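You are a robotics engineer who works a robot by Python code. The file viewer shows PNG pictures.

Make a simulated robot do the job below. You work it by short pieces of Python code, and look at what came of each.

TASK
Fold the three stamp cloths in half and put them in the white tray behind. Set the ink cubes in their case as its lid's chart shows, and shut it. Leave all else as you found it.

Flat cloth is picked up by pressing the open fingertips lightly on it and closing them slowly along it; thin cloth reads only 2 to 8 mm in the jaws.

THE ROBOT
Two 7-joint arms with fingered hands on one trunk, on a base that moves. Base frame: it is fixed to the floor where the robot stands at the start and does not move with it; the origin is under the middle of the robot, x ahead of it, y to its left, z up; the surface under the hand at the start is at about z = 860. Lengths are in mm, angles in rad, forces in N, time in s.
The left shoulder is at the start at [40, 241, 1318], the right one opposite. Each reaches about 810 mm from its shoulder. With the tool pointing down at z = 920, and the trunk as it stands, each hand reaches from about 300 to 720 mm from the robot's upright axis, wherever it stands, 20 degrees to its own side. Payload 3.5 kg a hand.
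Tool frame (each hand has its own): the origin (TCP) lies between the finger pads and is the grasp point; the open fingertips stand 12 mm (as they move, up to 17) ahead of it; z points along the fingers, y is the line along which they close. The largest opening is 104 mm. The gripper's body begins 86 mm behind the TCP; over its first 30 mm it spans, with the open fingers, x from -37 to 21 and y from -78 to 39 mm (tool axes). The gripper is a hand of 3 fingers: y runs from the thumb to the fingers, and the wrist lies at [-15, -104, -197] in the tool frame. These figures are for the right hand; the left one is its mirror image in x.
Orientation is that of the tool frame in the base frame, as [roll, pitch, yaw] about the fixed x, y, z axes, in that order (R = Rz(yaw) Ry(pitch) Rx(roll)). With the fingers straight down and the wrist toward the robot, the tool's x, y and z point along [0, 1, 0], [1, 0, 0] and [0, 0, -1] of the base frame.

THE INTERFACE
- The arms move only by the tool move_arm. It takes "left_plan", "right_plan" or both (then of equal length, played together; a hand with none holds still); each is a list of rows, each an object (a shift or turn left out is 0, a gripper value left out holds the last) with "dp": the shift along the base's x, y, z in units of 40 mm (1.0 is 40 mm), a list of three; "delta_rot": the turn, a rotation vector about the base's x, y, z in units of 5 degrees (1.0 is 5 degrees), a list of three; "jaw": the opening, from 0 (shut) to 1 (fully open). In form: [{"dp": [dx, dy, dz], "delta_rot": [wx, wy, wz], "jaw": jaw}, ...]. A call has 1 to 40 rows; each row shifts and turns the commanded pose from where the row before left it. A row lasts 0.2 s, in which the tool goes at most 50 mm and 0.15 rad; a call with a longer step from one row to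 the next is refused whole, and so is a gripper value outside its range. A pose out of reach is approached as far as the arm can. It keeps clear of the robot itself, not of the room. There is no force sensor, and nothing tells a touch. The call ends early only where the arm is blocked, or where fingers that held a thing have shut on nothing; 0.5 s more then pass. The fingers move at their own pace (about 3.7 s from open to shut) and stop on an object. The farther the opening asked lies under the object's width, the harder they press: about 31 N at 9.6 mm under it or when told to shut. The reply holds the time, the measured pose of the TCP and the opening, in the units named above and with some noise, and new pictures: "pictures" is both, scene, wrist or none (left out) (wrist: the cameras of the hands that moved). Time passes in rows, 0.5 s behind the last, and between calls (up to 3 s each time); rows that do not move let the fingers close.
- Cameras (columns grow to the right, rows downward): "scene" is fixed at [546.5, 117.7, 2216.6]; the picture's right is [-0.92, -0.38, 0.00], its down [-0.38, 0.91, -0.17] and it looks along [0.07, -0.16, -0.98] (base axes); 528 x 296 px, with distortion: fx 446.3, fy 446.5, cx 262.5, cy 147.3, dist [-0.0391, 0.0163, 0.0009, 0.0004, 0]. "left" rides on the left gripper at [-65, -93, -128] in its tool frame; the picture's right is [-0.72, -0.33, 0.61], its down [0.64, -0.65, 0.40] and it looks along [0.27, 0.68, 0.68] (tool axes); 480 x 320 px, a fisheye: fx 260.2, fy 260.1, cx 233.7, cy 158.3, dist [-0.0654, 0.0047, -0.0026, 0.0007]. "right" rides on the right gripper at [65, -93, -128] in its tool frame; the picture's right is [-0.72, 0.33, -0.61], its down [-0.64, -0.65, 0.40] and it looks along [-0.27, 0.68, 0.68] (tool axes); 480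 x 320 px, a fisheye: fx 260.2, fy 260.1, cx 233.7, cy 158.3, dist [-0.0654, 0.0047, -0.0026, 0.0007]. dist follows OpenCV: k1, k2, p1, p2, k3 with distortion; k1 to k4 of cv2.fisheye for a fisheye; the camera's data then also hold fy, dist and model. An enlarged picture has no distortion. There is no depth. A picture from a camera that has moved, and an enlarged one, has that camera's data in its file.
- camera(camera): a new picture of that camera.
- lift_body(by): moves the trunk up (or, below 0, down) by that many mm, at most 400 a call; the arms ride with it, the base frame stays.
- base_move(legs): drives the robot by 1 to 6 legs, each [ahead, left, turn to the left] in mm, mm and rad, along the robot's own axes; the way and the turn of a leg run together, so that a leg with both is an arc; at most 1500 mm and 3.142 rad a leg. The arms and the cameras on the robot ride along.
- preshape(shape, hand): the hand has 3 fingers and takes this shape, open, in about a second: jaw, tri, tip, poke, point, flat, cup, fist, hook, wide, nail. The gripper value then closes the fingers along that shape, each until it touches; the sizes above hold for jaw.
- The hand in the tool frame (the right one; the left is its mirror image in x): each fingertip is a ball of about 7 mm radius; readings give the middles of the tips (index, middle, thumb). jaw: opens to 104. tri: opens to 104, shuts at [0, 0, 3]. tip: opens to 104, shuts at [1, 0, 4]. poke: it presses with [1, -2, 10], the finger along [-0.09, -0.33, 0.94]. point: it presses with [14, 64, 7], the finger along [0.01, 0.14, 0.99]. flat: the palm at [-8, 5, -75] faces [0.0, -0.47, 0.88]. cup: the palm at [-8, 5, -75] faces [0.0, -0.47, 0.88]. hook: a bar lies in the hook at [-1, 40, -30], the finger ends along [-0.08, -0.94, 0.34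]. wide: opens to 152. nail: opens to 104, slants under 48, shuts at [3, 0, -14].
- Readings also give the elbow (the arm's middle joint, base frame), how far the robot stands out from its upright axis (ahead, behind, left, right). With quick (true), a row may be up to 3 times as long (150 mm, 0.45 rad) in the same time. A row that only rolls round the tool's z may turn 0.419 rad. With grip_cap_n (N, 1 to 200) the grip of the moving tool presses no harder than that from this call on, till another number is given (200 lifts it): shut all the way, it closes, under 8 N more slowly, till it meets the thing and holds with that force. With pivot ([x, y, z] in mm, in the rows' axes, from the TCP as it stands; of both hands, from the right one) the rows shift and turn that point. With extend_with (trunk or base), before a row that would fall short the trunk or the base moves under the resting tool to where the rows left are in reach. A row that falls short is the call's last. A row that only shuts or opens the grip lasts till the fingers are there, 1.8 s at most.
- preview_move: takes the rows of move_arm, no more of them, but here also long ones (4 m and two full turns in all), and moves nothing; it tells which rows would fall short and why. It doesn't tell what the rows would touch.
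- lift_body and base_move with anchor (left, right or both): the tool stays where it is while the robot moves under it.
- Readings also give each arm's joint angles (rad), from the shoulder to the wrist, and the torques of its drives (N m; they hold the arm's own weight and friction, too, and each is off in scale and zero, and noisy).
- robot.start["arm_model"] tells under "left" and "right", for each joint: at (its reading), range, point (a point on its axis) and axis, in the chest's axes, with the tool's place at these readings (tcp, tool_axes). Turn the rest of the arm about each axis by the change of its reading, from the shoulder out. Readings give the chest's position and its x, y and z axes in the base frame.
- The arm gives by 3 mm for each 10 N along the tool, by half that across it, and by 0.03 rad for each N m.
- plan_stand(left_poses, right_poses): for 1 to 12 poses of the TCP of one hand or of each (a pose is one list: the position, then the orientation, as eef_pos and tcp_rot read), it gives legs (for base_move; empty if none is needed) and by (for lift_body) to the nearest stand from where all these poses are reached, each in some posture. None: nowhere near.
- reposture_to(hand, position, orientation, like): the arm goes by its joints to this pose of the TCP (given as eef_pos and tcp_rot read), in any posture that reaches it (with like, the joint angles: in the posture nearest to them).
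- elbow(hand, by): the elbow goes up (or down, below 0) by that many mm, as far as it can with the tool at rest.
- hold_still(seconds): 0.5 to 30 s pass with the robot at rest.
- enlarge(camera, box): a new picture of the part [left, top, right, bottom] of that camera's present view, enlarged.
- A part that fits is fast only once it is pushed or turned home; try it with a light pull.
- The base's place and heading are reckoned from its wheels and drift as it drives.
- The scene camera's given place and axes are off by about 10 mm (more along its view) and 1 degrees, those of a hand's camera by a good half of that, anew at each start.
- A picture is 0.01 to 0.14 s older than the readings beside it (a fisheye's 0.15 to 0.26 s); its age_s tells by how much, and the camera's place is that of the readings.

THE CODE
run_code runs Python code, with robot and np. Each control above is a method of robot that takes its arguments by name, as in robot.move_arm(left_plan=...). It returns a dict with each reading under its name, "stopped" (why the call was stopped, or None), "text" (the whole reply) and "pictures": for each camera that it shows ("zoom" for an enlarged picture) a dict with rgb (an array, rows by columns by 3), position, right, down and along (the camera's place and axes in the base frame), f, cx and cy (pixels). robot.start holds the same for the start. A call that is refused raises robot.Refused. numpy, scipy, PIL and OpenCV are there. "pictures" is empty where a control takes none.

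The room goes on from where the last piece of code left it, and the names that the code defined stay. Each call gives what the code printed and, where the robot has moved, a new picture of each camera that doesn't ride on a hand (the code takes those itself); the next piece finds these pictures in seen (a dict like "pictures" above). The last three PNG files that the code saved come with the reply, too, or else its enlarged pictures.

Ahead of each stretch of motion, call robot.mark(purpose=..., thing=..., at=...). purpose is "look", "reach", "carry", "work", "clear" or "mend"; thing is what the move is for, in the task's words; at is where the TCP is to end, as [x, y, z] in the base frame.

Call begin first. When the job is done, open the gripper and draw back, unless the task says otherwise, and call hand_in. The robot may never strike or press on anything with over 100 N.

Request:
begin()

```text
The code runs in /workdir/runs/start0.
t: 0.0
left_eef_pos: [406.2, 237.5, 1038.8]
left_tcp_rot: [3.142, 0.0, 1.571]
left_finger_gap: 103.7
left_shape: jaw
left_fingertips: [[-6.5, 58.2, 2.8], [11.1, 59.0, 4.7], [0.0, -58.6, 1.4]]
left_joint angles: [0.234, 0.337, -0.126, 2.361, 0.248, -1.833, 0.335]
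left_joint torques: [7.03, 2.43, 2.12, 3.17, -0.25, 0.39, -0.02]
left_elbow: [119.0, 337.0, 1041.0]
right_eef_pos: [498.2, -197.6, 1067.0]
right_tcp_rot: [-3.142, 0.0, 1.571]
right_finger_gap: 103.5
right_shape: jaw
right_fingertips: [[5.5, 58.0, 2.8], [-10.2, 59.4, 3.6], [0.0, -59.2, 1.6]]
right_joint angles: [0.719, 0.545, -0.574, 2.014, 0.466, -1.698, 0.703]
right_joint torques: [10.9, 1.91, 3.34, 3.07, -0.3, 0.61, -0.03]
right_elbow: [223.0, -384.0, 1123.0]
trunk travel left (down, up): [-413.0, 341.0]
robot x, y, heading: [-2.2, -1.4, -0.001]
stands out: [570.0, 240.0, 400.0, 460.0]
chest position: [19.8, -0.0, 1318.7]
chest axes: [[0.9985, 0.0, -0.0551], [0.0, 1.0, 0.0], [0.0551, 0.0, 0.9985]]
at 0 s; pictures: scene
```

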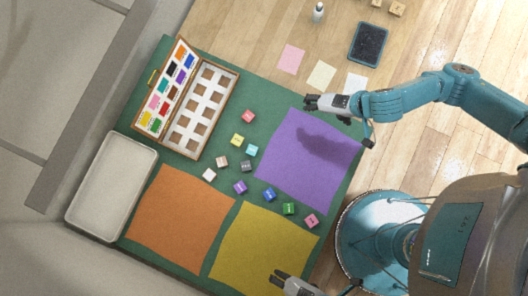

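```python
import numpy as np, cv2
from PIL import Image
print(robot.start.keys())
print(robot.start['text'] if 'text' in robot.start else '')
print(robot.start['arm_model'])
for k,v in robot.start['pictures'].items():
    print(k,{a:(b if a!='rgb' else b.shape) for a,b in v.items()})
def save(p,name,s=1):
    im=Image.fromarray(p['rgb'] if isinstance(p,dict) else p)
    if s!=1: im=im.resize((int(im.width*s),int(im.height*s)),Image.BICUBIC)
    im.save(name)
r=robot.enlarge(camera='scene',box=[110,25,270,175])
z=r['pictures']['zoom']; print({a:(b if a!='rgb' else b.shape) for a,b in z.items()})
save(z,'z1.png')
r=robot.camera(camera='left'); L=r['pictures']['left']; save(L,'l.png',2)
r=robot.camera(camera='right'); Rr=r['pictures']['right']; save(Rr,'r.png',2)
print({a:(b if a!='rgb' else b.shape) for a,b in L.items()})
```

```text
dict_keys(['stopped', 'text', 't', 'left_eef_pos', 'left_tcp_rot', 'left_finger_gap', 'left_shape', 'left_fingertips', 'left_joint angles', 'left_joint torques', 'left_elbow', 'right_eef_pos', 'right_tcp_rot', 'right_finger_gap', 'right_shape', 'right_fingertips', 'right_joint angles', 'right_joint torques', 'right_elbow', 'trunk travel left (down, up)', 'robot x, y, heading', 'stands out', 'chest position', 'chest axes', 'pictures', 'arm_model'])
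t: 0.0
left_eef_pos: [406.2, 237.5, 1038.8]
left_tcp_rot: [3.142, 0.0, 1.571]
left_finger_gap: 103.7
left_shape: jaw
left_fingertips: [[-6.5, 58.2, 2.8], [11.1, 59.0, 4.7], [0.0, -58.6, 1.4]]
left_joint angles: [0.234, 0.337, -0.126, 2.361, 0.248, -1.833, 0.335]
left_joint torques: [7.03, 2.43, 2.12, 3.17, -0.25, 0.39, -0.02]
left_elbow: [119.0, 337.0, 1041.0]
right_eef_pos: [498.2, -197.6, 1067.0]
right_tcp_rot: [-3.142, 0.0, 1.571]
right_finger_gap: 103.5
right_shape: jaw
right_fingertips: [[5.5, 58.0, 2.8], [-10.2, 59.4, 3.6], [0.0, -59.2, 1.6]]
right_joint angles: [0.719, 0.545, -0.574, 2.014, 0.466, -1.698, 0.703]
right_joint torques: [10.9, 1.91, 3.34, 3.07, -0.3, 0.61, -0.03]
right_elbow: [223.0, -384.0, 1123.0]
trunk travel left (down, up): [-413.0, 341.0]
robot x, y, heading: [-2.2, -1.4, -0.001]
stands out: [570.0, 240.0, 400.0, 460.0]
chest position: [19.8, -0.0, 1318.7]
chest axes: [[0.9985, 0.0, -0.0551], [0.0, 1.0, 0.0], [0.0551, 0.0, 0.9985]]
{'left': {'at': [0.23475, 0.3365, -0.12514, 2.36143, 0.24749, -1.83312, 0.33458], 'range': [[-1.15192, 2.96706], [-0.40143, 2.56563], [-2.56563, 2.56563], [0.03491, 2.51327], [-2.86234, 2.86234], [-2.00713, 2.00713], [-3.00197, 3.00197]], 'point': [[20.0, 173.5, 0.0], [20.0, 240.5, 0.0], [39.9, 270.4, -83.1], [114.2, 336.7, -271.4], [185.7, 312.7, -216.0], [286.0, 252.6, -67.1], [321.4, 252.6, -109.1]], 'axis': [[0.0, -1.0, 0.0], [0.9726, 0.0, 0.2326], [-0.2195, -0.3301, 0.918], [-0.0452, -0.9366, -0.3476], [-0.5295, 0.3175, -0.7867], [-0.2514, -0.9444, -0.212], [-0.6451, 0.0002, 0.7641]], 'slides': [False, False, False, False, False, False, False], 'tcp': [401.2, 237.5, -258.2], 'tool_axes': [[0.0005, 1.0, 0.0002], [0.9985, -0.0005, 0.0554], [0.0554, 0.0002, -0.9985]]}, 'right': {'at': [0.7196, 0.54489, -0.57369, 2.01411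, 0.46565, -1.69768, 0.70267], 'range': [[-1.15192, 2.96706], [-0.40143, 2.56563], [-2.56563, 2.56563], [0.03491, 2.51327], [-2.86234, 2.86234], [-2.00713, 2.00713], [-3.00197, 3.00197]], 'point': [[20.0, -173.5, 0.0], [20.0, -240.5, 0.0], [71.0, -287.4, -58.2], [213.5, -383.5, -184.1], [282.4, -334.1, -144.5], [376.3, -212.6, -33.8], [411.8, -212.6, -75.8]], 'axis': [[0.0, -1.0, 0.0], [-0.7521, 0.0, -0.6591], [0.5636, -0.5184, -0.6431], [0.1212, -0.7182, 0.6852], [0.4963, 0.6416, 0.5848], [0.4943, -0.7626, 0.4173], [0.6452, 0.0001, -0.7641]], 'slides': [False, False, False, False, False, False, False], 'tcp': [491.5, -197.6, -225.0], 'tool_axes': [[-0.0007, 1.0, -0.0005], [0.9985, 0.0007, 0.0554], [0.0554, -0.0004, -0.9985]]}}
scene {'position': array([ 546.5,  117.7, 2216.6]), 'right': array([-0.9236, -0.3834,  0.    ]), 'down': array([-0.3776,  0.9096, -0.1736]), 'along': array([ 0.0665, -0.1603, -0.9848]), 'f': 446.3, 'cx': 262.5, 'cy': 147.3, 'fy': 446.5, 'dist': array([-0.0391,  0.0163,  0.0009,  0.0004,  0.    ]), 'model': 'radial', 'age_s': 0.019, 'rgb': (296, 528, 3)}
right {'position': array([ 406.1, -132.1, 1196.7]), 'right': array([ 0.3266, -0.7198,  0.6126]), 'down': array([-0.6531, -0.6404, -0.4044]), 'along': array([ 0.6834, -0.268 , -0.6791]), 'f': 260.2, 'cx': 233.7, 'cy': 158.3, 'fy': 260.1, 'dist': array([-0.0654,  0.0047, -0.0026,  0.0007]), 'model': 'fisheye', 'age_s': 0.164, 'rgb': (320, 480, 3)}
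left {'position': array([ 314.2,  172.7, 1167.6]), 'right': array([-0.3276, -0.7179, -0.6143]), 'down': array([-0.6523,  0.6422, -0.4026]), 'along': array([ 0.6835,  0.2688, -0.6786]), 'f': 260.2, 'cx': 233.7, 'cy': 158.3, 'fy': 260.1, 'dist': array([-0.0654,  0.0047, -0.0026,  0.0007]), 'model': 'fisheye', 'age_s': 0.191, 'rgb': (320, 480, 3)}
{'position': array([ 546.5,  117.7, 2216.6]), 'right': array([-0.9236, -0.3834,  0.    ]), 'down': array([-0.3776,  0.9096, -0.1736]), 'along': array([ 0.0665, -0.1603, -0.9848]), 'f': 875.5, 'cx': 407.3, 'cy': 241.7, 'age_s': 0.019, 'rgb': (296, 528, 3)}
{'position': array([ 314.2,  172.7, 1167.6]), 'right': array([-0.3276, -0.7179, -0.6143]), 'down': array([-0.6523,  0.6422, -0.4026]), 'along': array([ 0.6835,  0.2688, -0.6786]), 'f': 260.2, 'cx': 233.7, 'cy': 158.3, 'fy': 260.1, 'dist': array([-0.0654,  0.0047, -0.0026,  0.0007]), 'model': 'fisheye', 'age_s': 0.191, 'rgb': (320, 480, 3)}
at 0 s; pictures: z1.png, l.png, r.png
```

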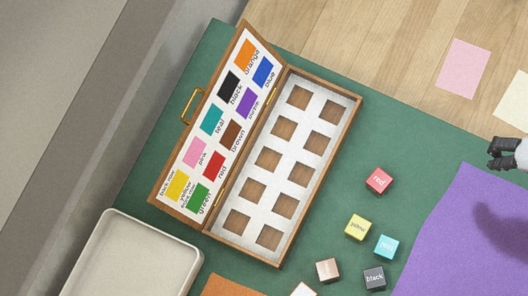

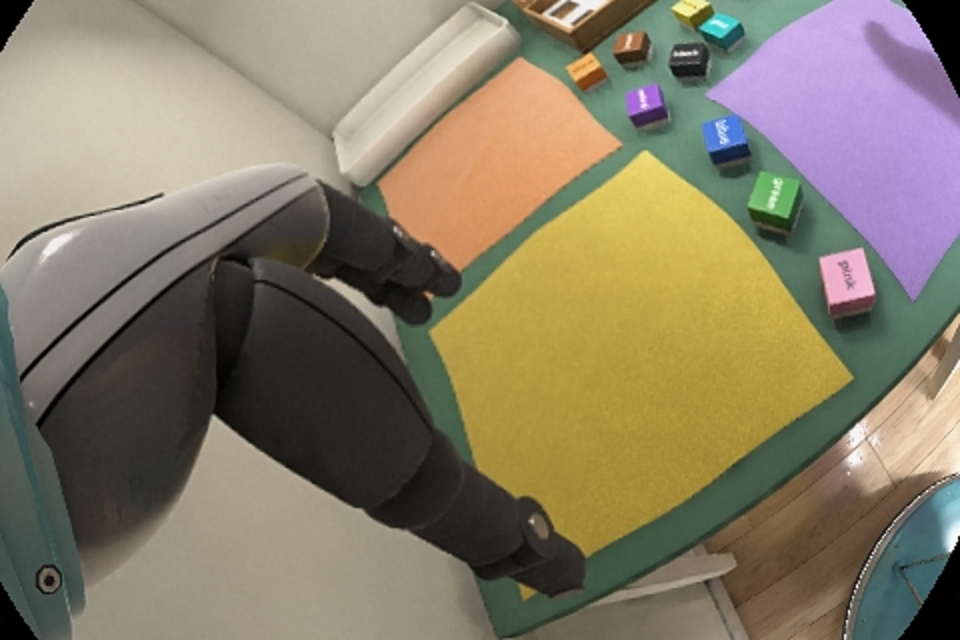

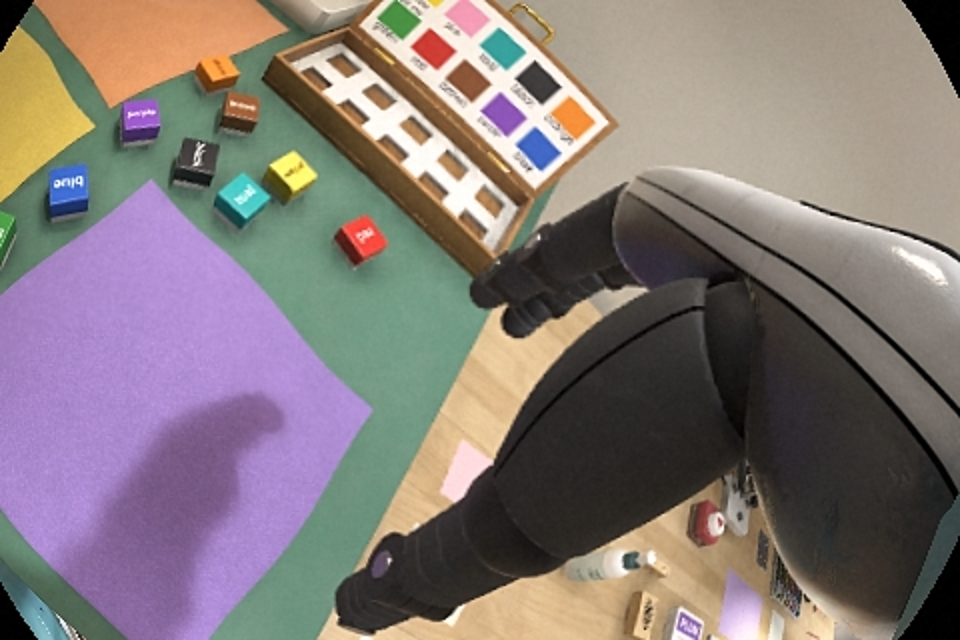

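```python
Z={}
def zoom(cam,box,name=None,s=2):
    r=robot.enlarge(camera=cam,box=box); z=r['pictures']['zoom']
    if name: save(z,name,s); Z[name]=z
    return z
zoom('scene',[125,30,245,98],'a.png')
zoom('scene',[125,95,245,163],'b.png')
zoom('scene',[190,105,330,235],'c.png')
for k in Z: print(k,Z[k]['f'],Z[k]['cx'],Z[k]['cy'],Z[k]['rgb'].shape)
```

```text
a.png 1922.1 599.8 508.6 (296, 528, 3)
b.png 1936.2 601.5 228.0 (296, 528, 3)
c.png 1015.7 269.7 96.3 (296, 528, 3)
at 0 s; pictures: a.png, b.png, c.png
```

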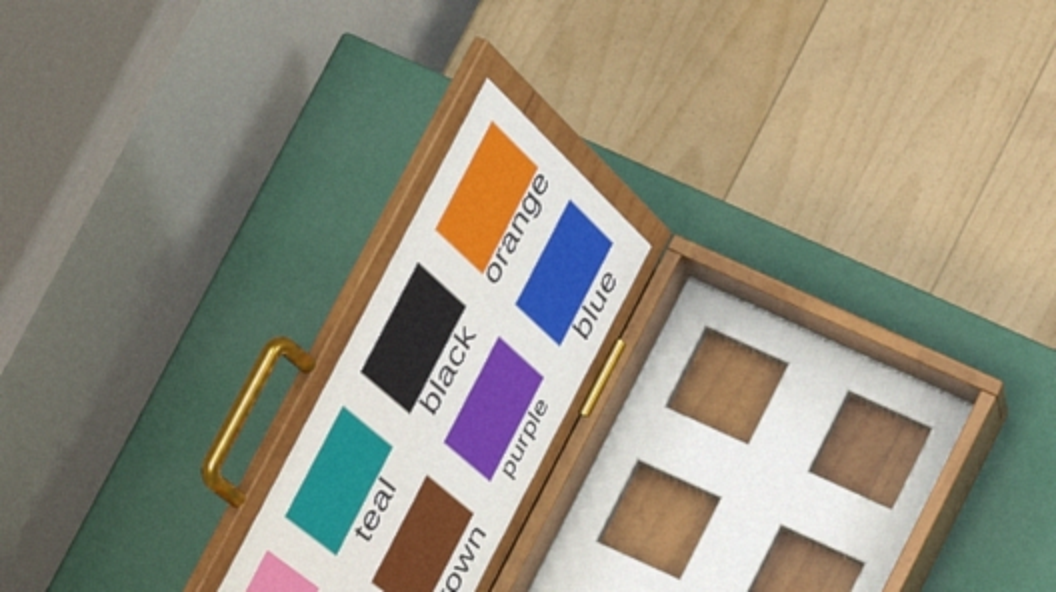

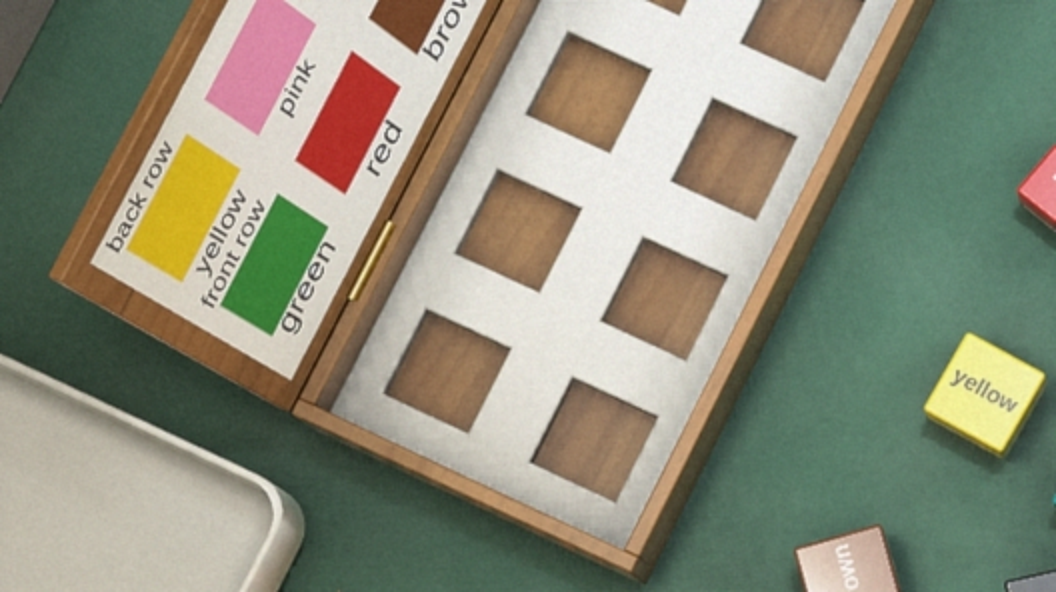

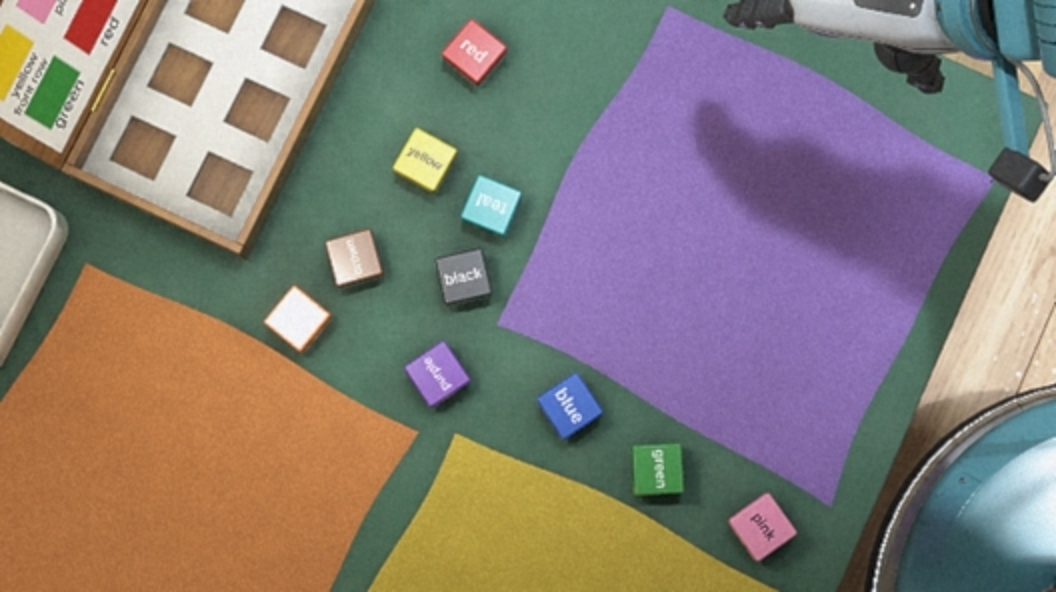

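```python
def proj(p,P):
    P=np.asarray(P,float); d=P-p['position']
    x=d@p['right']; y=d@p['down']; z=d@p['along']
    m=p.get('model'); fy=p.get('fy',p['f'])
    if m=='fisheye':
        r=np.hypot(x,y); th=np.arctan2(r,z); k=p['dist']
        td=th*(1+k[0]*th**2+k[1]*th**4+k[2]*th**6+k[3]*th**8)
        s=td/np.maximum(r,1e-9)
        return np.stack([p['cx']+p['f']*x*s,p['cy']+fy*y*s],-1)
    a=x/z;b=y/z
    if m=='radial':
        k1,k2,p1,p2,k3=p['dist']; r2=a*a+b*b; q=1+k1*r2+k2*r2**2+k3*r2**3
        a,b=a*q+2*p1*a*b+p2*(r2+2*a*a), b*q+p1*(r2+2*b*b)+2*p2*a*b
    return np.stack([p['cx']+p['f']*a,p['cy']+fy*b],-1)
def ray(p,uv):
    u,v=uv; m=p.get('model'); fy=p.get('fy',p['f'])
    a=(u-p['cx'])/p['f']; b=(v-p['cy'])/fy
    if m=='fisheye':
        td=np.hypot(a,b); th=td; k=p['dist']
        for i in range(30): th=td/(1+k[0]*th**2+k[1]*th**4+k[2]*th**6+k[3]*th**8)
        s=np.sin(th)/max(td,1e-9); d=np.array([a*s,b*s,np.cos(th)])
    else:
        if m=='radial':
            a,b=cv2.undistortPoints(np.array([[[a,b]]],float),np.eye(3),np.array(p['dist']))[0,0]
        d=np.array([a,b,1.]); d/=np.linalg.norm(d)
    w=d[0]*p['right']+d[1]*p['down']+d[2]*p['along']
    return w/np.linalg.norm(w)
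def onz(p,uv,z):
    d=ray(p,uv); return p['position']+d*(z-p['position'][2])/d[2]
def tri(obs):
    A=np.zeros((3,3));b=np.zeros(3)
    for p,uv in obs:
        d=ray(p,uv);M=np.eye(3)-np.outer(d,d);A+=M;b+=M@p['position']
    X=np.linalg.solve(A,b)
    return X,[float(np.linalg.norm(np.cross(X-p['position'],ray(p,uv)))) for p,uv in obs]
def ortho(ps,z,xr,yr,s=1.0,grid=50):
    if isinstance(ps,dict): ps=[ps]
    xs=np.arange(xr[1],xr[0],-1/s); ys=np.arange(yr[1],yr[0],-1/s)
    X,Y=np.meshgrid(xs,ys,indexing='ij'); P=np.stack([X,Y,np.full_like(X,z)],-1)
    out=np.zeros(X.shape+(3,),np.uint8)
    for p in ps:
        uv=proj(p,P).astype(np.float32); h,w=p['rgb'].shape[:2]
        im=cv2.remap(p['rgb'],uv[...,0],uv[...,1],cv2.INTER_CUBIC)
        ok=(uv[...,0]>=1)&(uv[...,0]<w-2)&(uv[...,1]>=1)&(uv[...,1]<h-2)&(((P-p['position'])@p['along'])>0)
        out[ok]=im[ok]
    if grid:
        o=out.copy()
        for x in range(int(np.ceil(xr[0]/grid))*grid,int(xr[1])+1,grid):
            r=int(round((xr[1]-x)*s)); cv2.line(o,(0,r),(o.shape[1],r),(255,255,255),1)
        for y in range(int(np.ceil(yr[0]/grid))*grid,int(yr[1])+1,grid):
            c=int(round((yr[1]-y)*s)); cv2.line(o,(c,0),(c,o.shape[0]),(255,255,255),1)
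        out=(0.75*out+0.25*o).astype(np.uint8)
        for x in range(int(np.ceil(xr[0]/grid))*grid,int(xr[1])+1,grid):
            r=int(round((xr[1]-x)*s)); cv2.putText(out,str(x),(2,r-2),0,0.4,(255,0,0),1)
        for y in range(int(np.ceil(yr[0]/grid))*grid,int(yr[1])+1,grid):
            c=int(round((yr[1]-y)*s)); cv2.putText(out,str(y),(c+2,12),0,0.4,(255,0,0),1)
    return out
def scene_tiles(x0=40,x1=400,y0=15,y1=296,w=132,h=74):
    T=[]
    for a in np.arange(x0,x1,w-8):
        for b in np.arange(y0,y1-8,h-6):
            b=min(b,296-h)
            T.append(robot.enlarge(camera='scene',box=[int(a),int(b),int(a+w),int(b+h)])['pictures']['zoom'])
    return T
S0=robot.start['pictures']['scene']; T0=scene_tiles()
save(ortho([S0]+T0,860,(200,1100),(-400,500),1.2),'o.png')
save(ortho(L,860,(200,1100),(-400,500),1.0),'ol.png')
save(ortho(Rr,860,(200,1100),(-400,500),1.0),'or.png')
```

```text
at 0 s; pictures: o.png, ol.png, or.png
```

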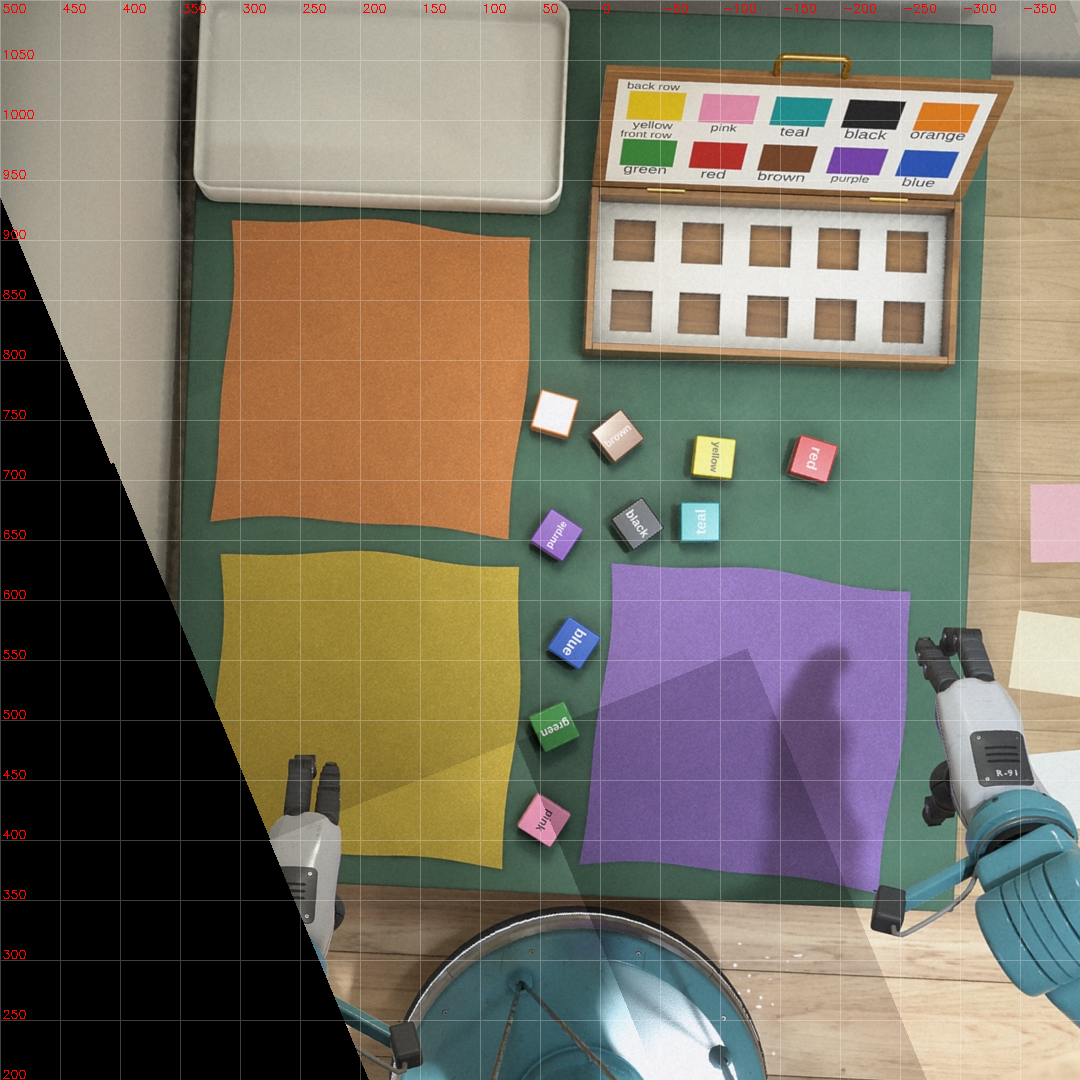

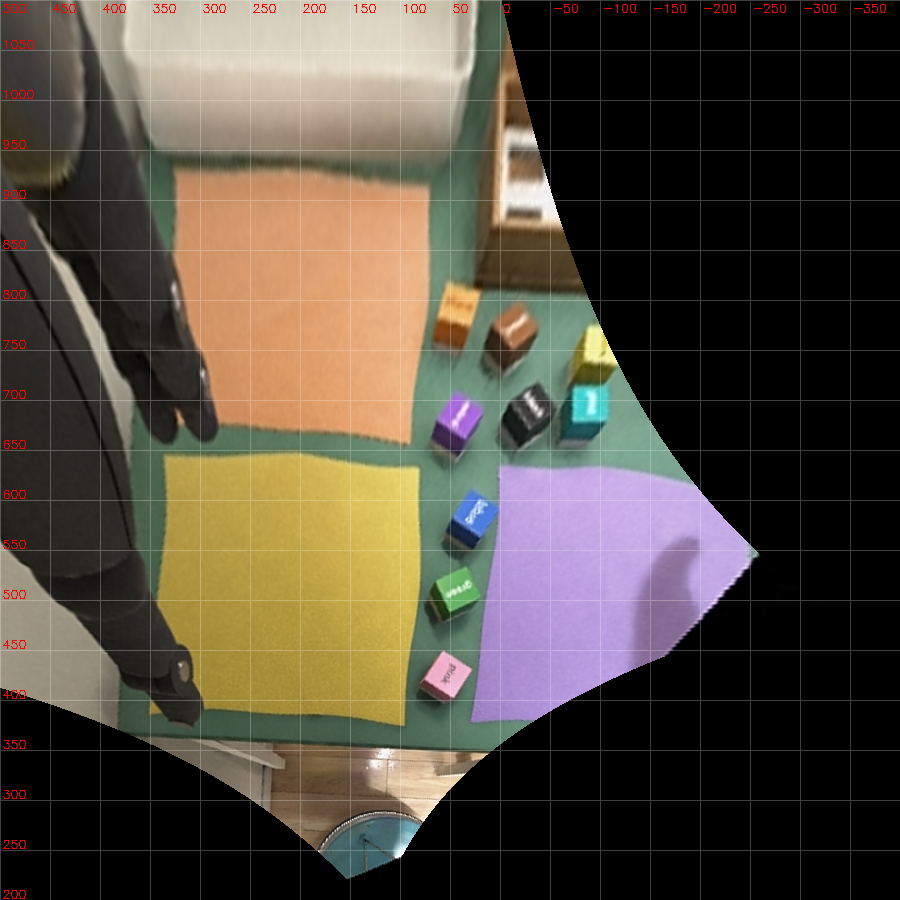

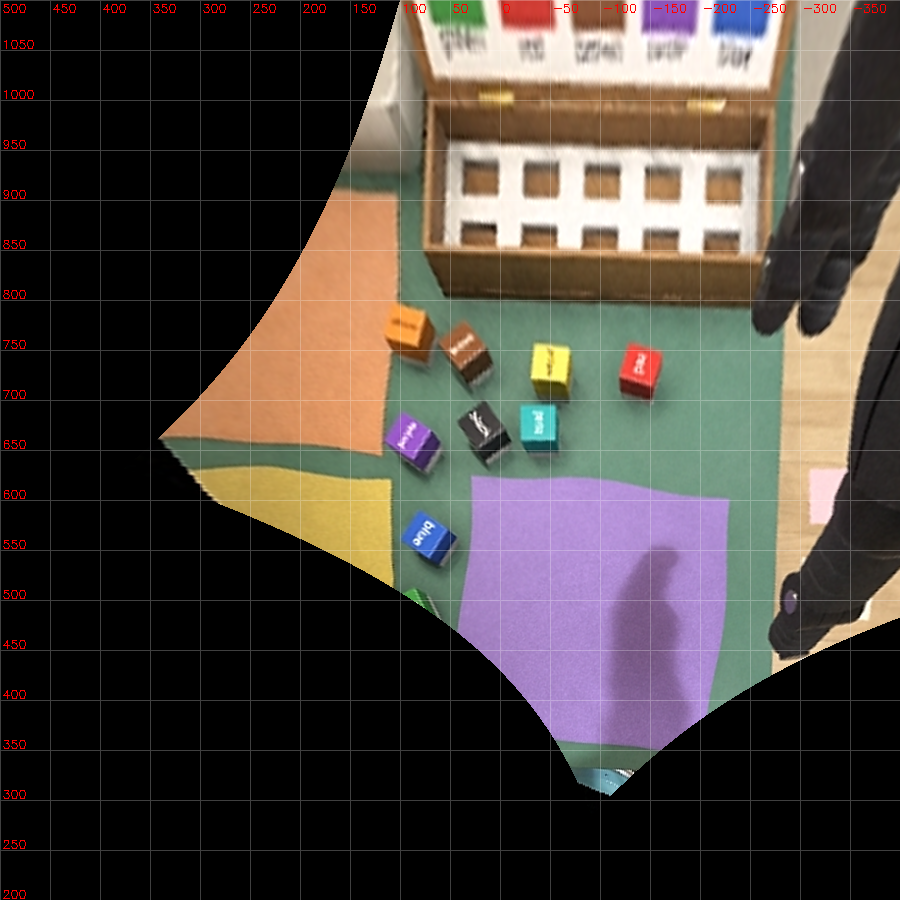

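```python
from scipy.spatial.transform import Rotation as Rot
R0=np.array([[0,1,0],[1,0,0],[0,0,-1.]]).T
def Rt(tilt=0,yaw=0,roll=0):
    # tilt: fingers forward (deg); yaw about base z
    return Rot.from_euler('z',yaw,degrees=True).as_matrix()@Rot.from_euler('x',roll,degrees=True).as_matrix()@Rot.from_euler('y',-tilt,degrees=True).as_matrix()@R0
def pose(p,R): return [float(v) for v in p]+[float(v) for v in Rot.from_matrix(R).as_euler('xyz')]
for t in (0,20,40):
  for P in ([1070,290,1000],[950,290,880],[790,290,870],[500,290,870]):
    r=robot.plan_stand(left_poses=[pose(P,Rt(t))],right_poses=[pose([P[0],100,P[2]],Rt(t))])
    print(t,P,r['text'])
r=robot.enlarge(camera='left',box=[180,200,480,320]); z=r['pictures']['zoom']; print(r.keys(),{a:(b if a!='rgb' else b.shape) for a,b in z.items()}); save(z,'a.png',2)
save(S0,'s.png',2.5)
zoom('scene',[300,150,528,296],'c.png')
```

```text
0 [1070, 290, 1000] legs: None
by: None
0 [950, 290, 880] legs: None
by: None
0 [790, 290, 870] legs: [[150.0, 150.0, 0.0]]
by: -200.0
0 [500, 290, 870] legs: []
by: -200.0
20 [1070, 290, 1000] legs: None
by: None
20 [950, 290, 880] legs: None
by: None
20 [790, 290, 870] legs: [[150.0, 75.0, 0.0]]
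by: -200.0
20 [500, 290, 870] legs: []
by: -100.0
40 [1070, 290, 1000] legs: None
by: None
40 [950, 290, 880] legs: [[150.0, 150.0, 0.0]]
by: -200.0
40 [790, 290, 870] legs: [[75.0, 75.0, 0.0]]
by: -300.0
40 [500, 290, 870] legs: []
by: -200.0
dict_keys(['stopped', 'text', '0.77 times; it has an f, cx and cy of its own', 'pictures']) {'position': array([ 314.2,  172.7, 1167.6]), 'right': array([-0.3276, -0.7179, -0.6143]), 'down': array([-0.6523,  0.6422, -0.4026]), 'along': array([ 0.6835,  0.2688, -0.6786]), 'f': 200.3, 'cx': 50.3, 'cy': 50.3, 'age_s': 0.191, 'rgb': (480, 480, 3)}
at 0 s; pictures: scene, a.png, s.png, c.png
```

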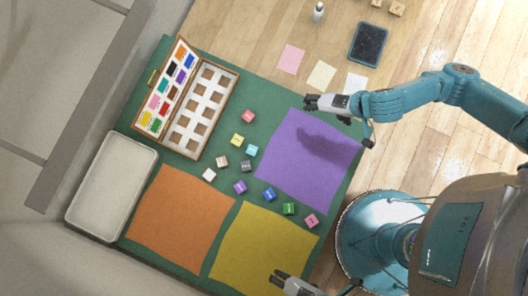

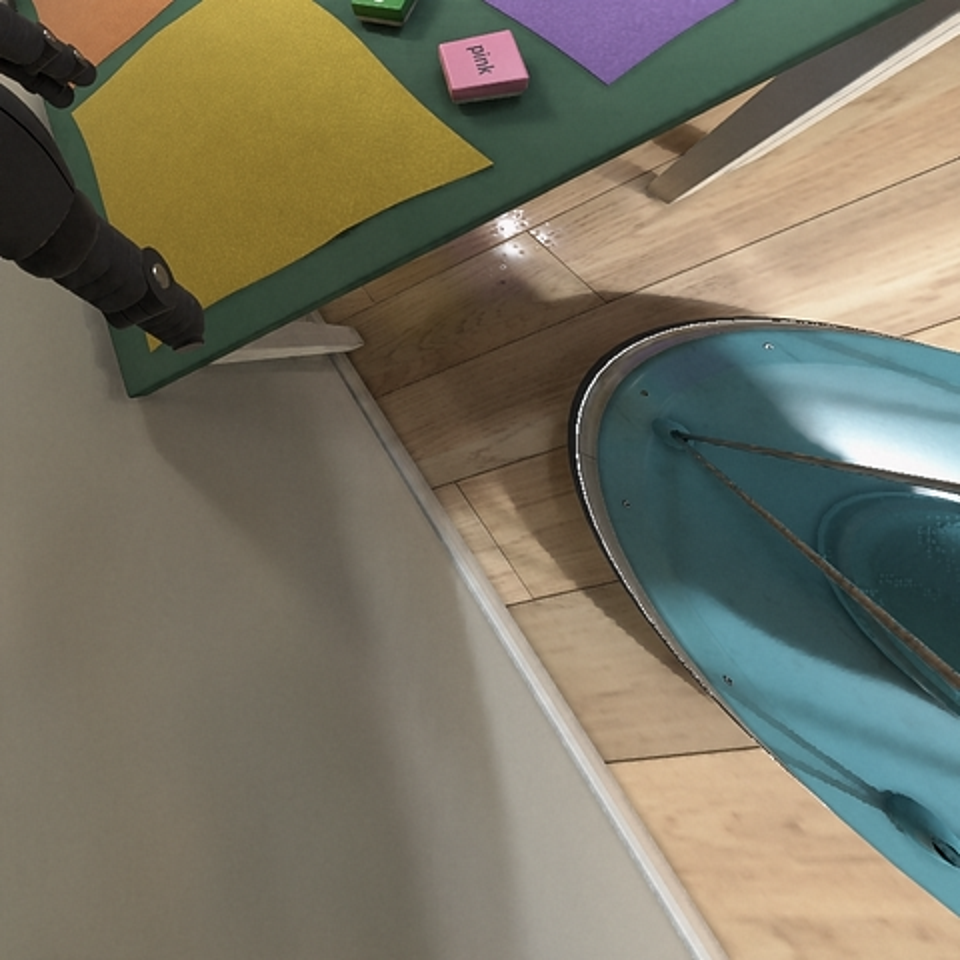

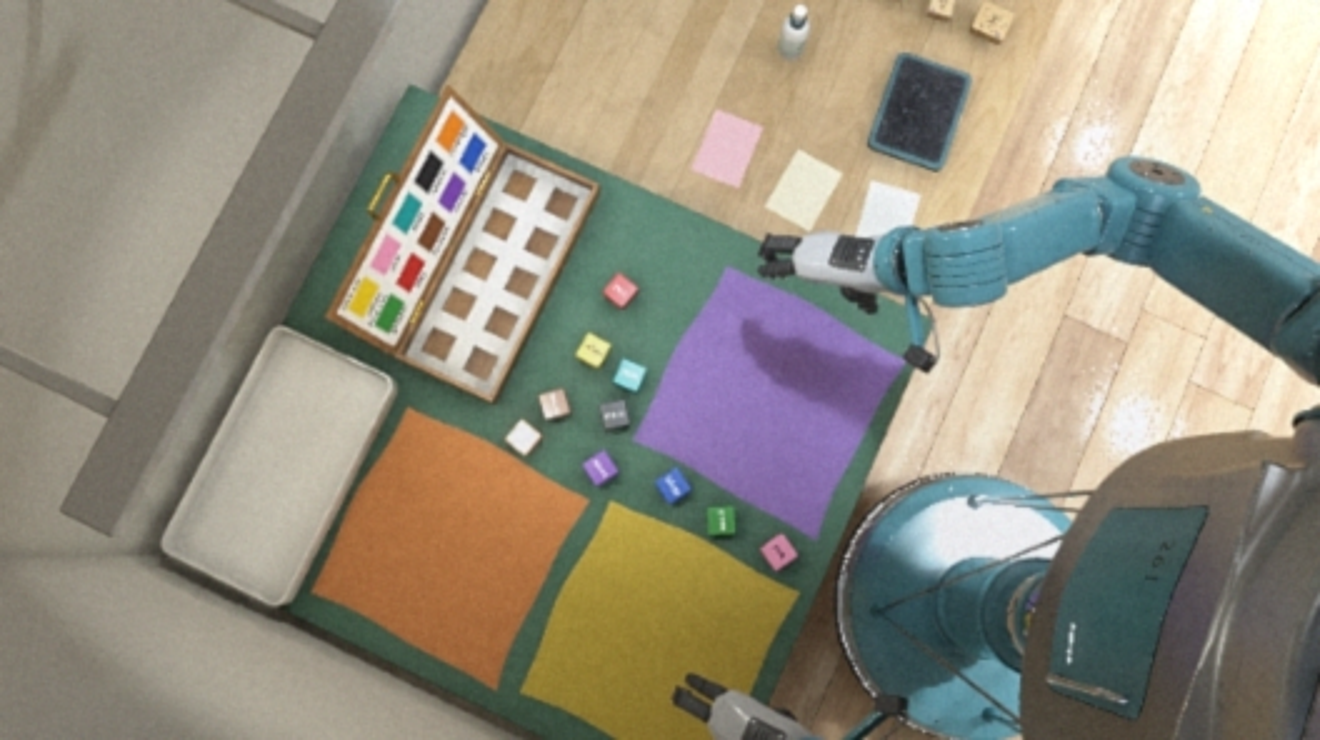

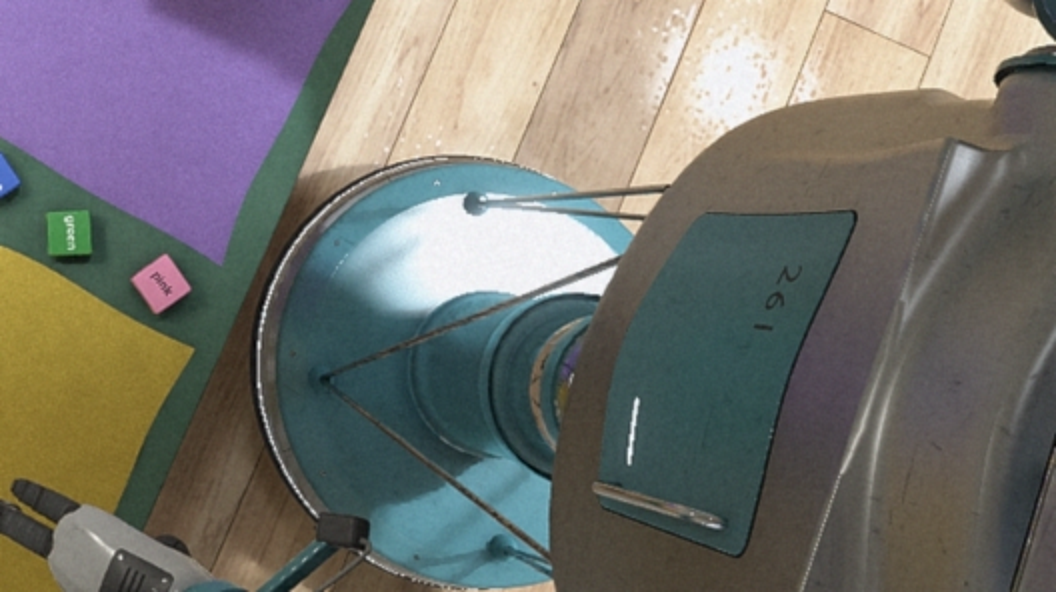

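```python
for uv in [(727,958),(606,762),(505,605),(435,490),(382,397),(360,345),(665,200)]:
    print(uv,onz(z,np.array(uv)/2,0).round())
def hand_tiles(cam,x0=0,x1=480,y0=0,y1=320,w=100):
    T=[]
    for a in np.arange(x0,x1-10,w-15):
        for b in np.arange(y0,y1-10,w-15):
            a_=min(a,480-w); b_=min(b,320-w)
            try: T.append(robot.enlarge(camera=cam,box=[int(a_),int(b_),int(a_+w),int(b_+w)])['pictures']['zoom'])
            except robot.Refused as e: print(e)
    return T
TL0=hand_tiles('left'); TR0=hand_tiles('right')
save(ortho([L]+TL0,875,(300,1100),(-350,450),1.3),'ol.png')
save(ortho([Rr]+TR0,875,(300,1100),(-350,450),1.3),'or.png')
save(ortho([L]+TL0,0,(-200,800),(-400,700),0.9,100),'f.png')
```

```text
(727, 958) [-258.  416.    0.]
(606, 762) [-130.  406.    0.]
(505, 605) [ 11. 401.   0.]
(435, 490) [149. 389.   0.]
(382, 397) [290. 371.   0.]
(360, 345) [379. 346.   0.]
(665, 200) [ 357. -242.    0.]
at 0 s; pictures: ol.png, or.png, f.png
```

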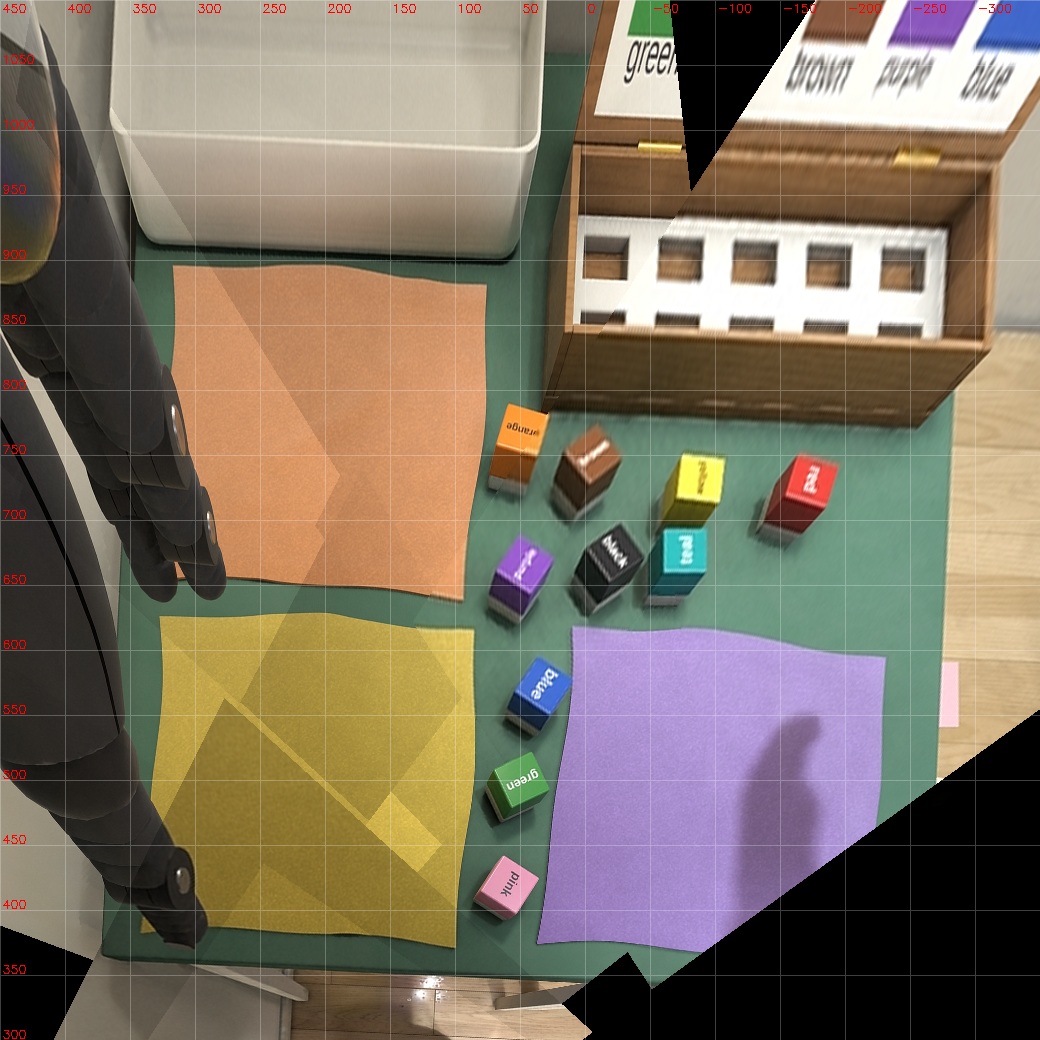

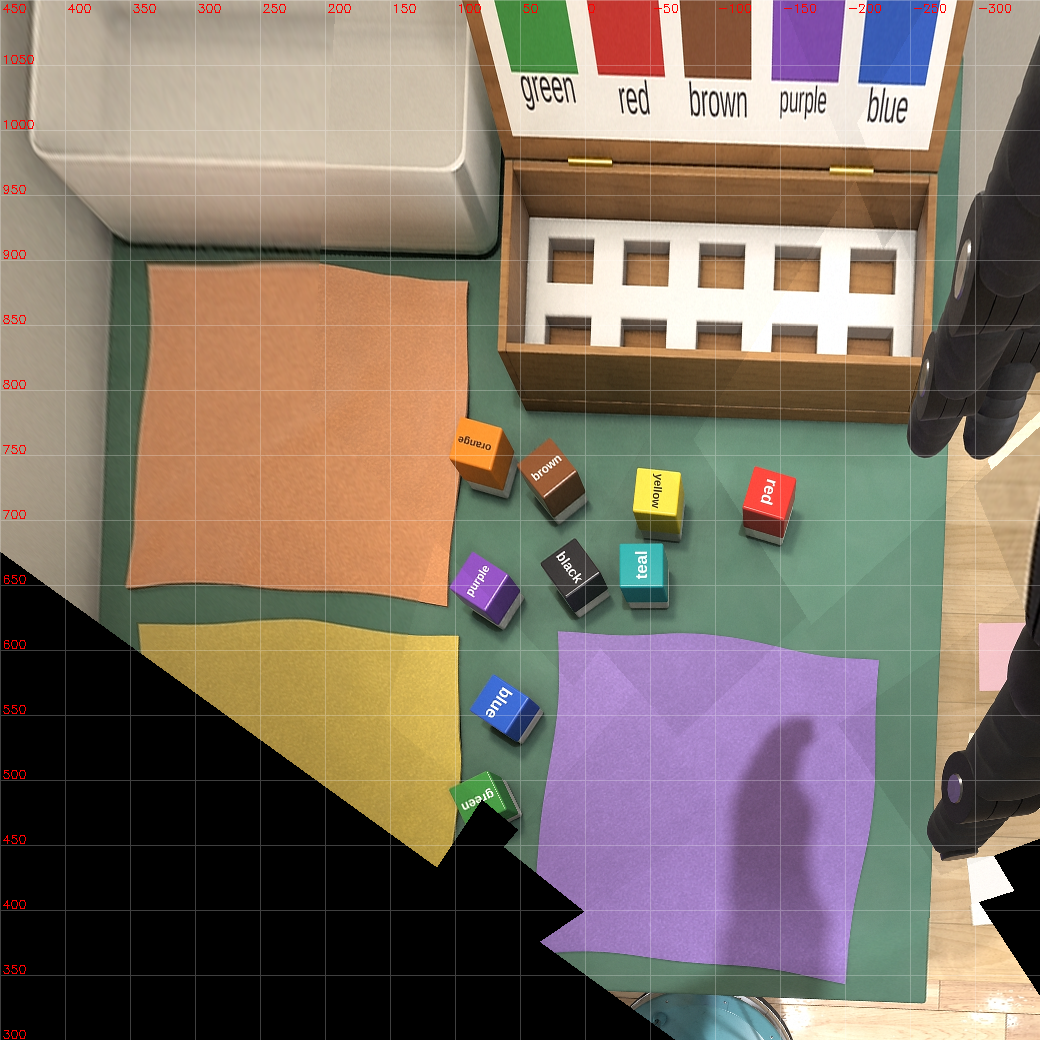

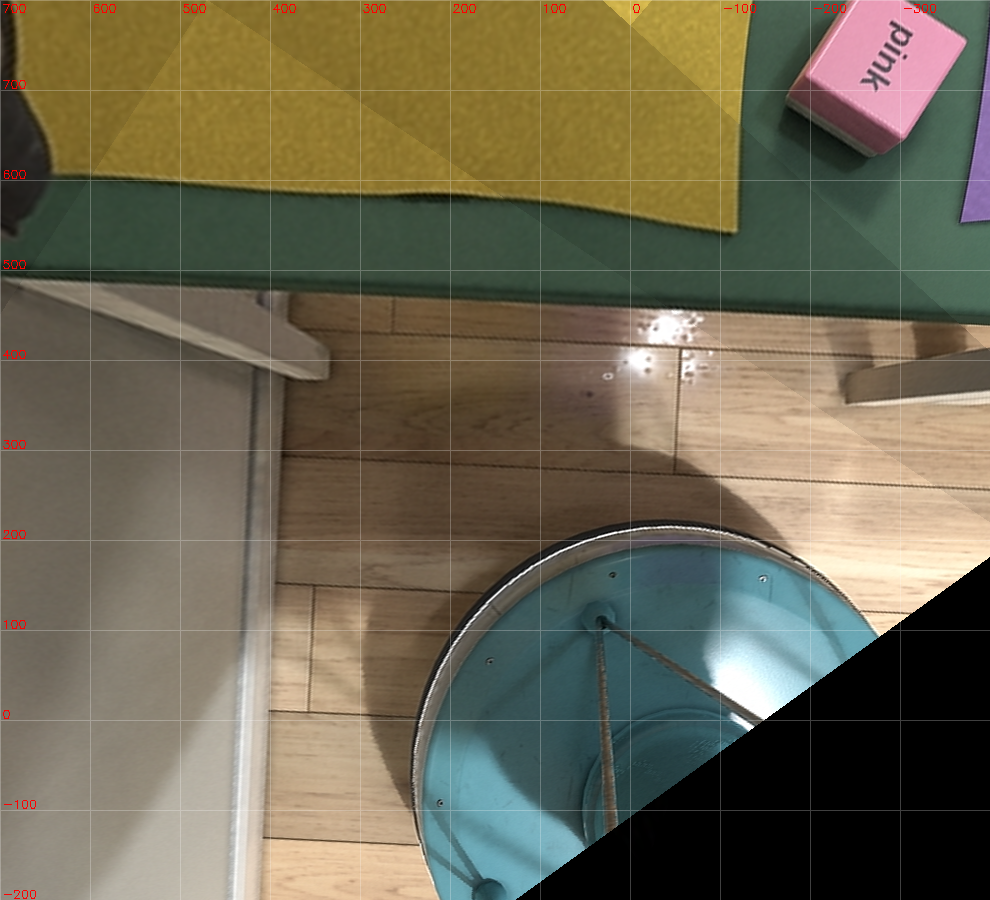

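```python
for t in (30,45,60,70):
  for x in (900,950,1000,1030,1060,1100):
    r=robot.plan_stand(left_poses=[pose([x,260,1000],Rt(t))])
    r2=robot.plan_stand(right_poses=[pose([x,110,1000],Rt(t,20))])
    print(t,x,'L',r['text'].replace('\n',' '),'| R',r2['text'].replace('\n',' '))
for x in (780,820,860,900,950,1000):
    r=robot.preview_move(left_plan=[{'dp':[(x-406)/40,0,-1],'delta_rot':[0,-11,0]}])
    print(x,r['text'])
```

```text
30 900 L legs: [[150.0, 0.0, 0.0]] by: -200.0 | R legs: [[150.0, 75.0, 0.0], [0.0, 0.0, 0.262]] by: -200.0
30 950 L legs: [[150.0, 0.0, 0.0], [0.0, 0.0, -0.262]] by: -200.0 | R legs: [[225.0, 75.0, 0.0], [0.0, 0.0, 0.524]] by: 0.0
30 1000 L legs: [[225.0, 75.0, 0.0], [0.0, 0.0, -0.262]] by: -100.0 | R legs: [[225.0, 75.0, 0.0], [0.0, 0.0, 0.524]] by: -100.0
30 1030 L legs: [[225.0, 0.0, 0.0], [0.0, 0.0, -0.524]] by: -100.0 | R legs: [[225.0, 0.0, 0.0], [0.0, 0.0, 1.047]] by: 0.0
30 1060 L legs: [[225.0, 75.0, 0.0], [0.0, 0.0, -0.524]] by: -100.0 | R legs: [[225.0, 0.0, 0.0], [0.0, 0.0, 1.047]] by: -100.0
30 1100 L legs: [[225.0, 75.0, 0.0], [0.0, 0.0, -1.047]] by: -100.0 | R legs: [[225.0, 75.0, 0.0], [0.0, 0.0, 1.047]] by: -100.0
45 900 L legs: [[150.0, 0.0, 0.0]] by: -200.0 | R legs: [[150.0, 0.0, 0.0], [0.0, 0.0, 0.262]] by: -200.0
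45 950 L legs: [[150.0, 0.0, 0.0], [0.0, 0.0, -0.262]] by: -200.0 | R legs: [[225.0, 75.0, 0.0], [0.0, 0.0, 0.262]] by: -100.0
45 1000 L legs: [[225.0, 75.0, 0.0], [0.0, 0.0, -0.262]] by: -100.0 | R legs: [[225.0, 75.0, 0.0], [0.0, 0.0, 0.524]] by: -100.0
45 1030 L legs: [[225.0, 0.0, 0.0], [0.0, 0.0, -0.524]] by: -100.0 | R legs: [[225.0, 75.0, 0.0], [0.0, 0.0, 0.524]] by: -100.0
45 1060 L legs: [[225.0, 75.0, 0.0], [0.0, 0.0, -0.524]] by: -100.0 | R legs: [[150.0, 0.0, 0.0], [0.0, 0.0, 1.047]] by: -200.0
45 1100 L legs: [[225.0, 75.0, 0.0], [0.0, 0.0, -1.047]] by: -100.0 | R legs: [[225.0, 75.0, 0.0], [0.0, 0.0, 1.047]] by: -100.0
60 900 L legs: [[75.0, 0.0, 0.0]] by: -300.0 | R legs: [[150.0, 0.0, 0.0], [0.0, 0.0, 0.262]] by: -200.0
60 950 L legs: [[75.0, 0.0, 0.0], [0.0, 0.0, -0.262]] by: -300.0 | R legs: [[150.0, 150.0, 0.0], [0.0, 0.0, 0.262]] by: -200.0
60 1000 L legs: [[150.0, 0.0, 0.0], [0.0, 0.0, -0.524]] by: -200.0 | R legs: [[225.0, 75.0, 0.0], [0.0, 0.0, 0.524]] by: -100.0
60 1030 L legs: [[225.0, 75.0, 0.0], [0.0, 0.0, -0.524]] by: -100.0 | R legs: [[150.0, 0.0, 0.0], [0.0, 0.0, 1.047]] by: -200.0
60 1060 L legs: [[225.0, 75.0, 0.0], [0.0, 0.0, -0.524]] by: -100.0 | R legs: [[150.0, 0.0, 0.0], [0.0, 0.0, 1.047]] by: -200.0
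60 1100 L legs: [[225.0, 75.0, 0.0], [0.0, 0.0, -1.047]] by: -100.0 | R legs: [[225.0, 75.0, 0.0], [0.0, 0.0, 1.047]] by: -100.0
70 900 L legs: [[150.0, 0.0, 0.0]] by: -200.0 | R legs: [[75.0, 75.0, 0.0], [0.0, 0.0, 0.262]] by: -300.0
70 950 L legs: [[150.0, 0.0, 0.0], [0.0, 0.0, -0.262]] by: -200.0 | R legs: [[75.0, 0.0, 0.0], [0.0, 0.0, 0.524]] by: -300.0
70 1000 L legs: [[150.0, 0.0, 0.0], [0.0, 0.0, -0.524]] by: -200.0 | R legs: [[150.0, 75.0, 0.0], [0.0, 0.0, 0.524]] by: -200.0
70 1030 L legs: [[225.0, 75.0, 0.0], [0.0, 0.0, -0.524]] by: -100.0 | R legs: [[150.0, 0.0, 0.0], [0.0, 0.0, 1.047]] by: -200.0
70 1060 L legs: [[225.0, 75.0, 0.0], [0.0, 0.0, -1.047]] by: -100.0 | R legs: [[225.0, 75.0, 0.0], [0.0, 0.0, 1.047]] by: -100.0
70 1100 L legs: [[225.0, 75.0, 0.0], [0.0, 0.0, -1.047]] by: -100.0 | R legs: [[225.0, 75.0, 0.0], [0.0, 0.0, 1.047]] by: -100.0
780 left hand would fall short: row 1 (row 1: the arm is stretched; short by 11.0 mm and 0.035 rad; the last pose is in reach with the trunk moved by -100.0 mm; with extend_with the robot looks for a place from which the rows are in reach)
left fingertips at the last pose, as now bent (base frame): [[816.0, 231.0, 1045.0], [817.0, 248.0, 1045.0], [748.0, 237.0, 949.0]]
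820 left hand would fall short: row 1 (row 1: the arm is stretched; short by 44.0 mm and 0.105 rad; the last pose is in reach with the trunk moved by -150.0 mm; with extend_with the robot looks for a place from which the rows are in reach)
left fingertips at the last pose, as now bent (base frame): [[856.0, 231.0, 1045.0], [857.0, 248.0, 1045.0], [788.0, 237.0, 949.0]]
860 left hand would fall short: row 1 (row 1: the arm is stretched; short by 80.0 mm and 0.175 rad; the last pose is in reach with the trunk moved by -250.0 mm; with extend_with the robot looks for a place from which the rows are in reach)
left fingertips at the last pose, as now bent (base frame): [[896.0, 231.0, 1045.0], [897.0, 248.0, 1045.0], [828.0, 237.0, 949.0]]
900 left hand would fall short: row 1 (row 1: the arm is stretched; short by 118.0 mm and 0.227 rad; the last pose is in reach with the trunk moved by -350.0 mm; with extend_with the robot looks for a place from which the rows are in reach)
left fingertips at the last pose, as now bent (base frame): [[936.0, 231.0, 1045.0], [937.0, 248.0, 1045.0], [868.0, 237.0, 949.0]]
950 left hand would fall short: row 1 (row 1: the arm is stretched; short by 166.0 mm and 0.297 rad; the last pose is in reach with the trunk moved by -350.0 mm; with extend_with the robot looks for a place from which the rows are in reach)
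left fingertips at the last pose, as now bent (base frame): [[986.0, 231.0, 1045.0], [987.0, 248.0, 1045.0], [918.0, 237.0, 949.0]]
1000 left hand would fall short: row 1 (row 1: the arm is stretched; short by 216.0 mm and 0.349 rad; no clear posture reaches the last pose from here; it does with the base 200.0 mm ahead and 0.0 to the left and the trunk moved by -150.0; with extend_with the robot looks for a place from which the rows are in reach)
left fingertips at the last pose, as now bent (base frame): [[1036.0, 231.0, 1045.0], [1037.0, 248.0, 1045.0], [968.0, 237.0, 949.0]]
at 0 s; pictures: scene
```

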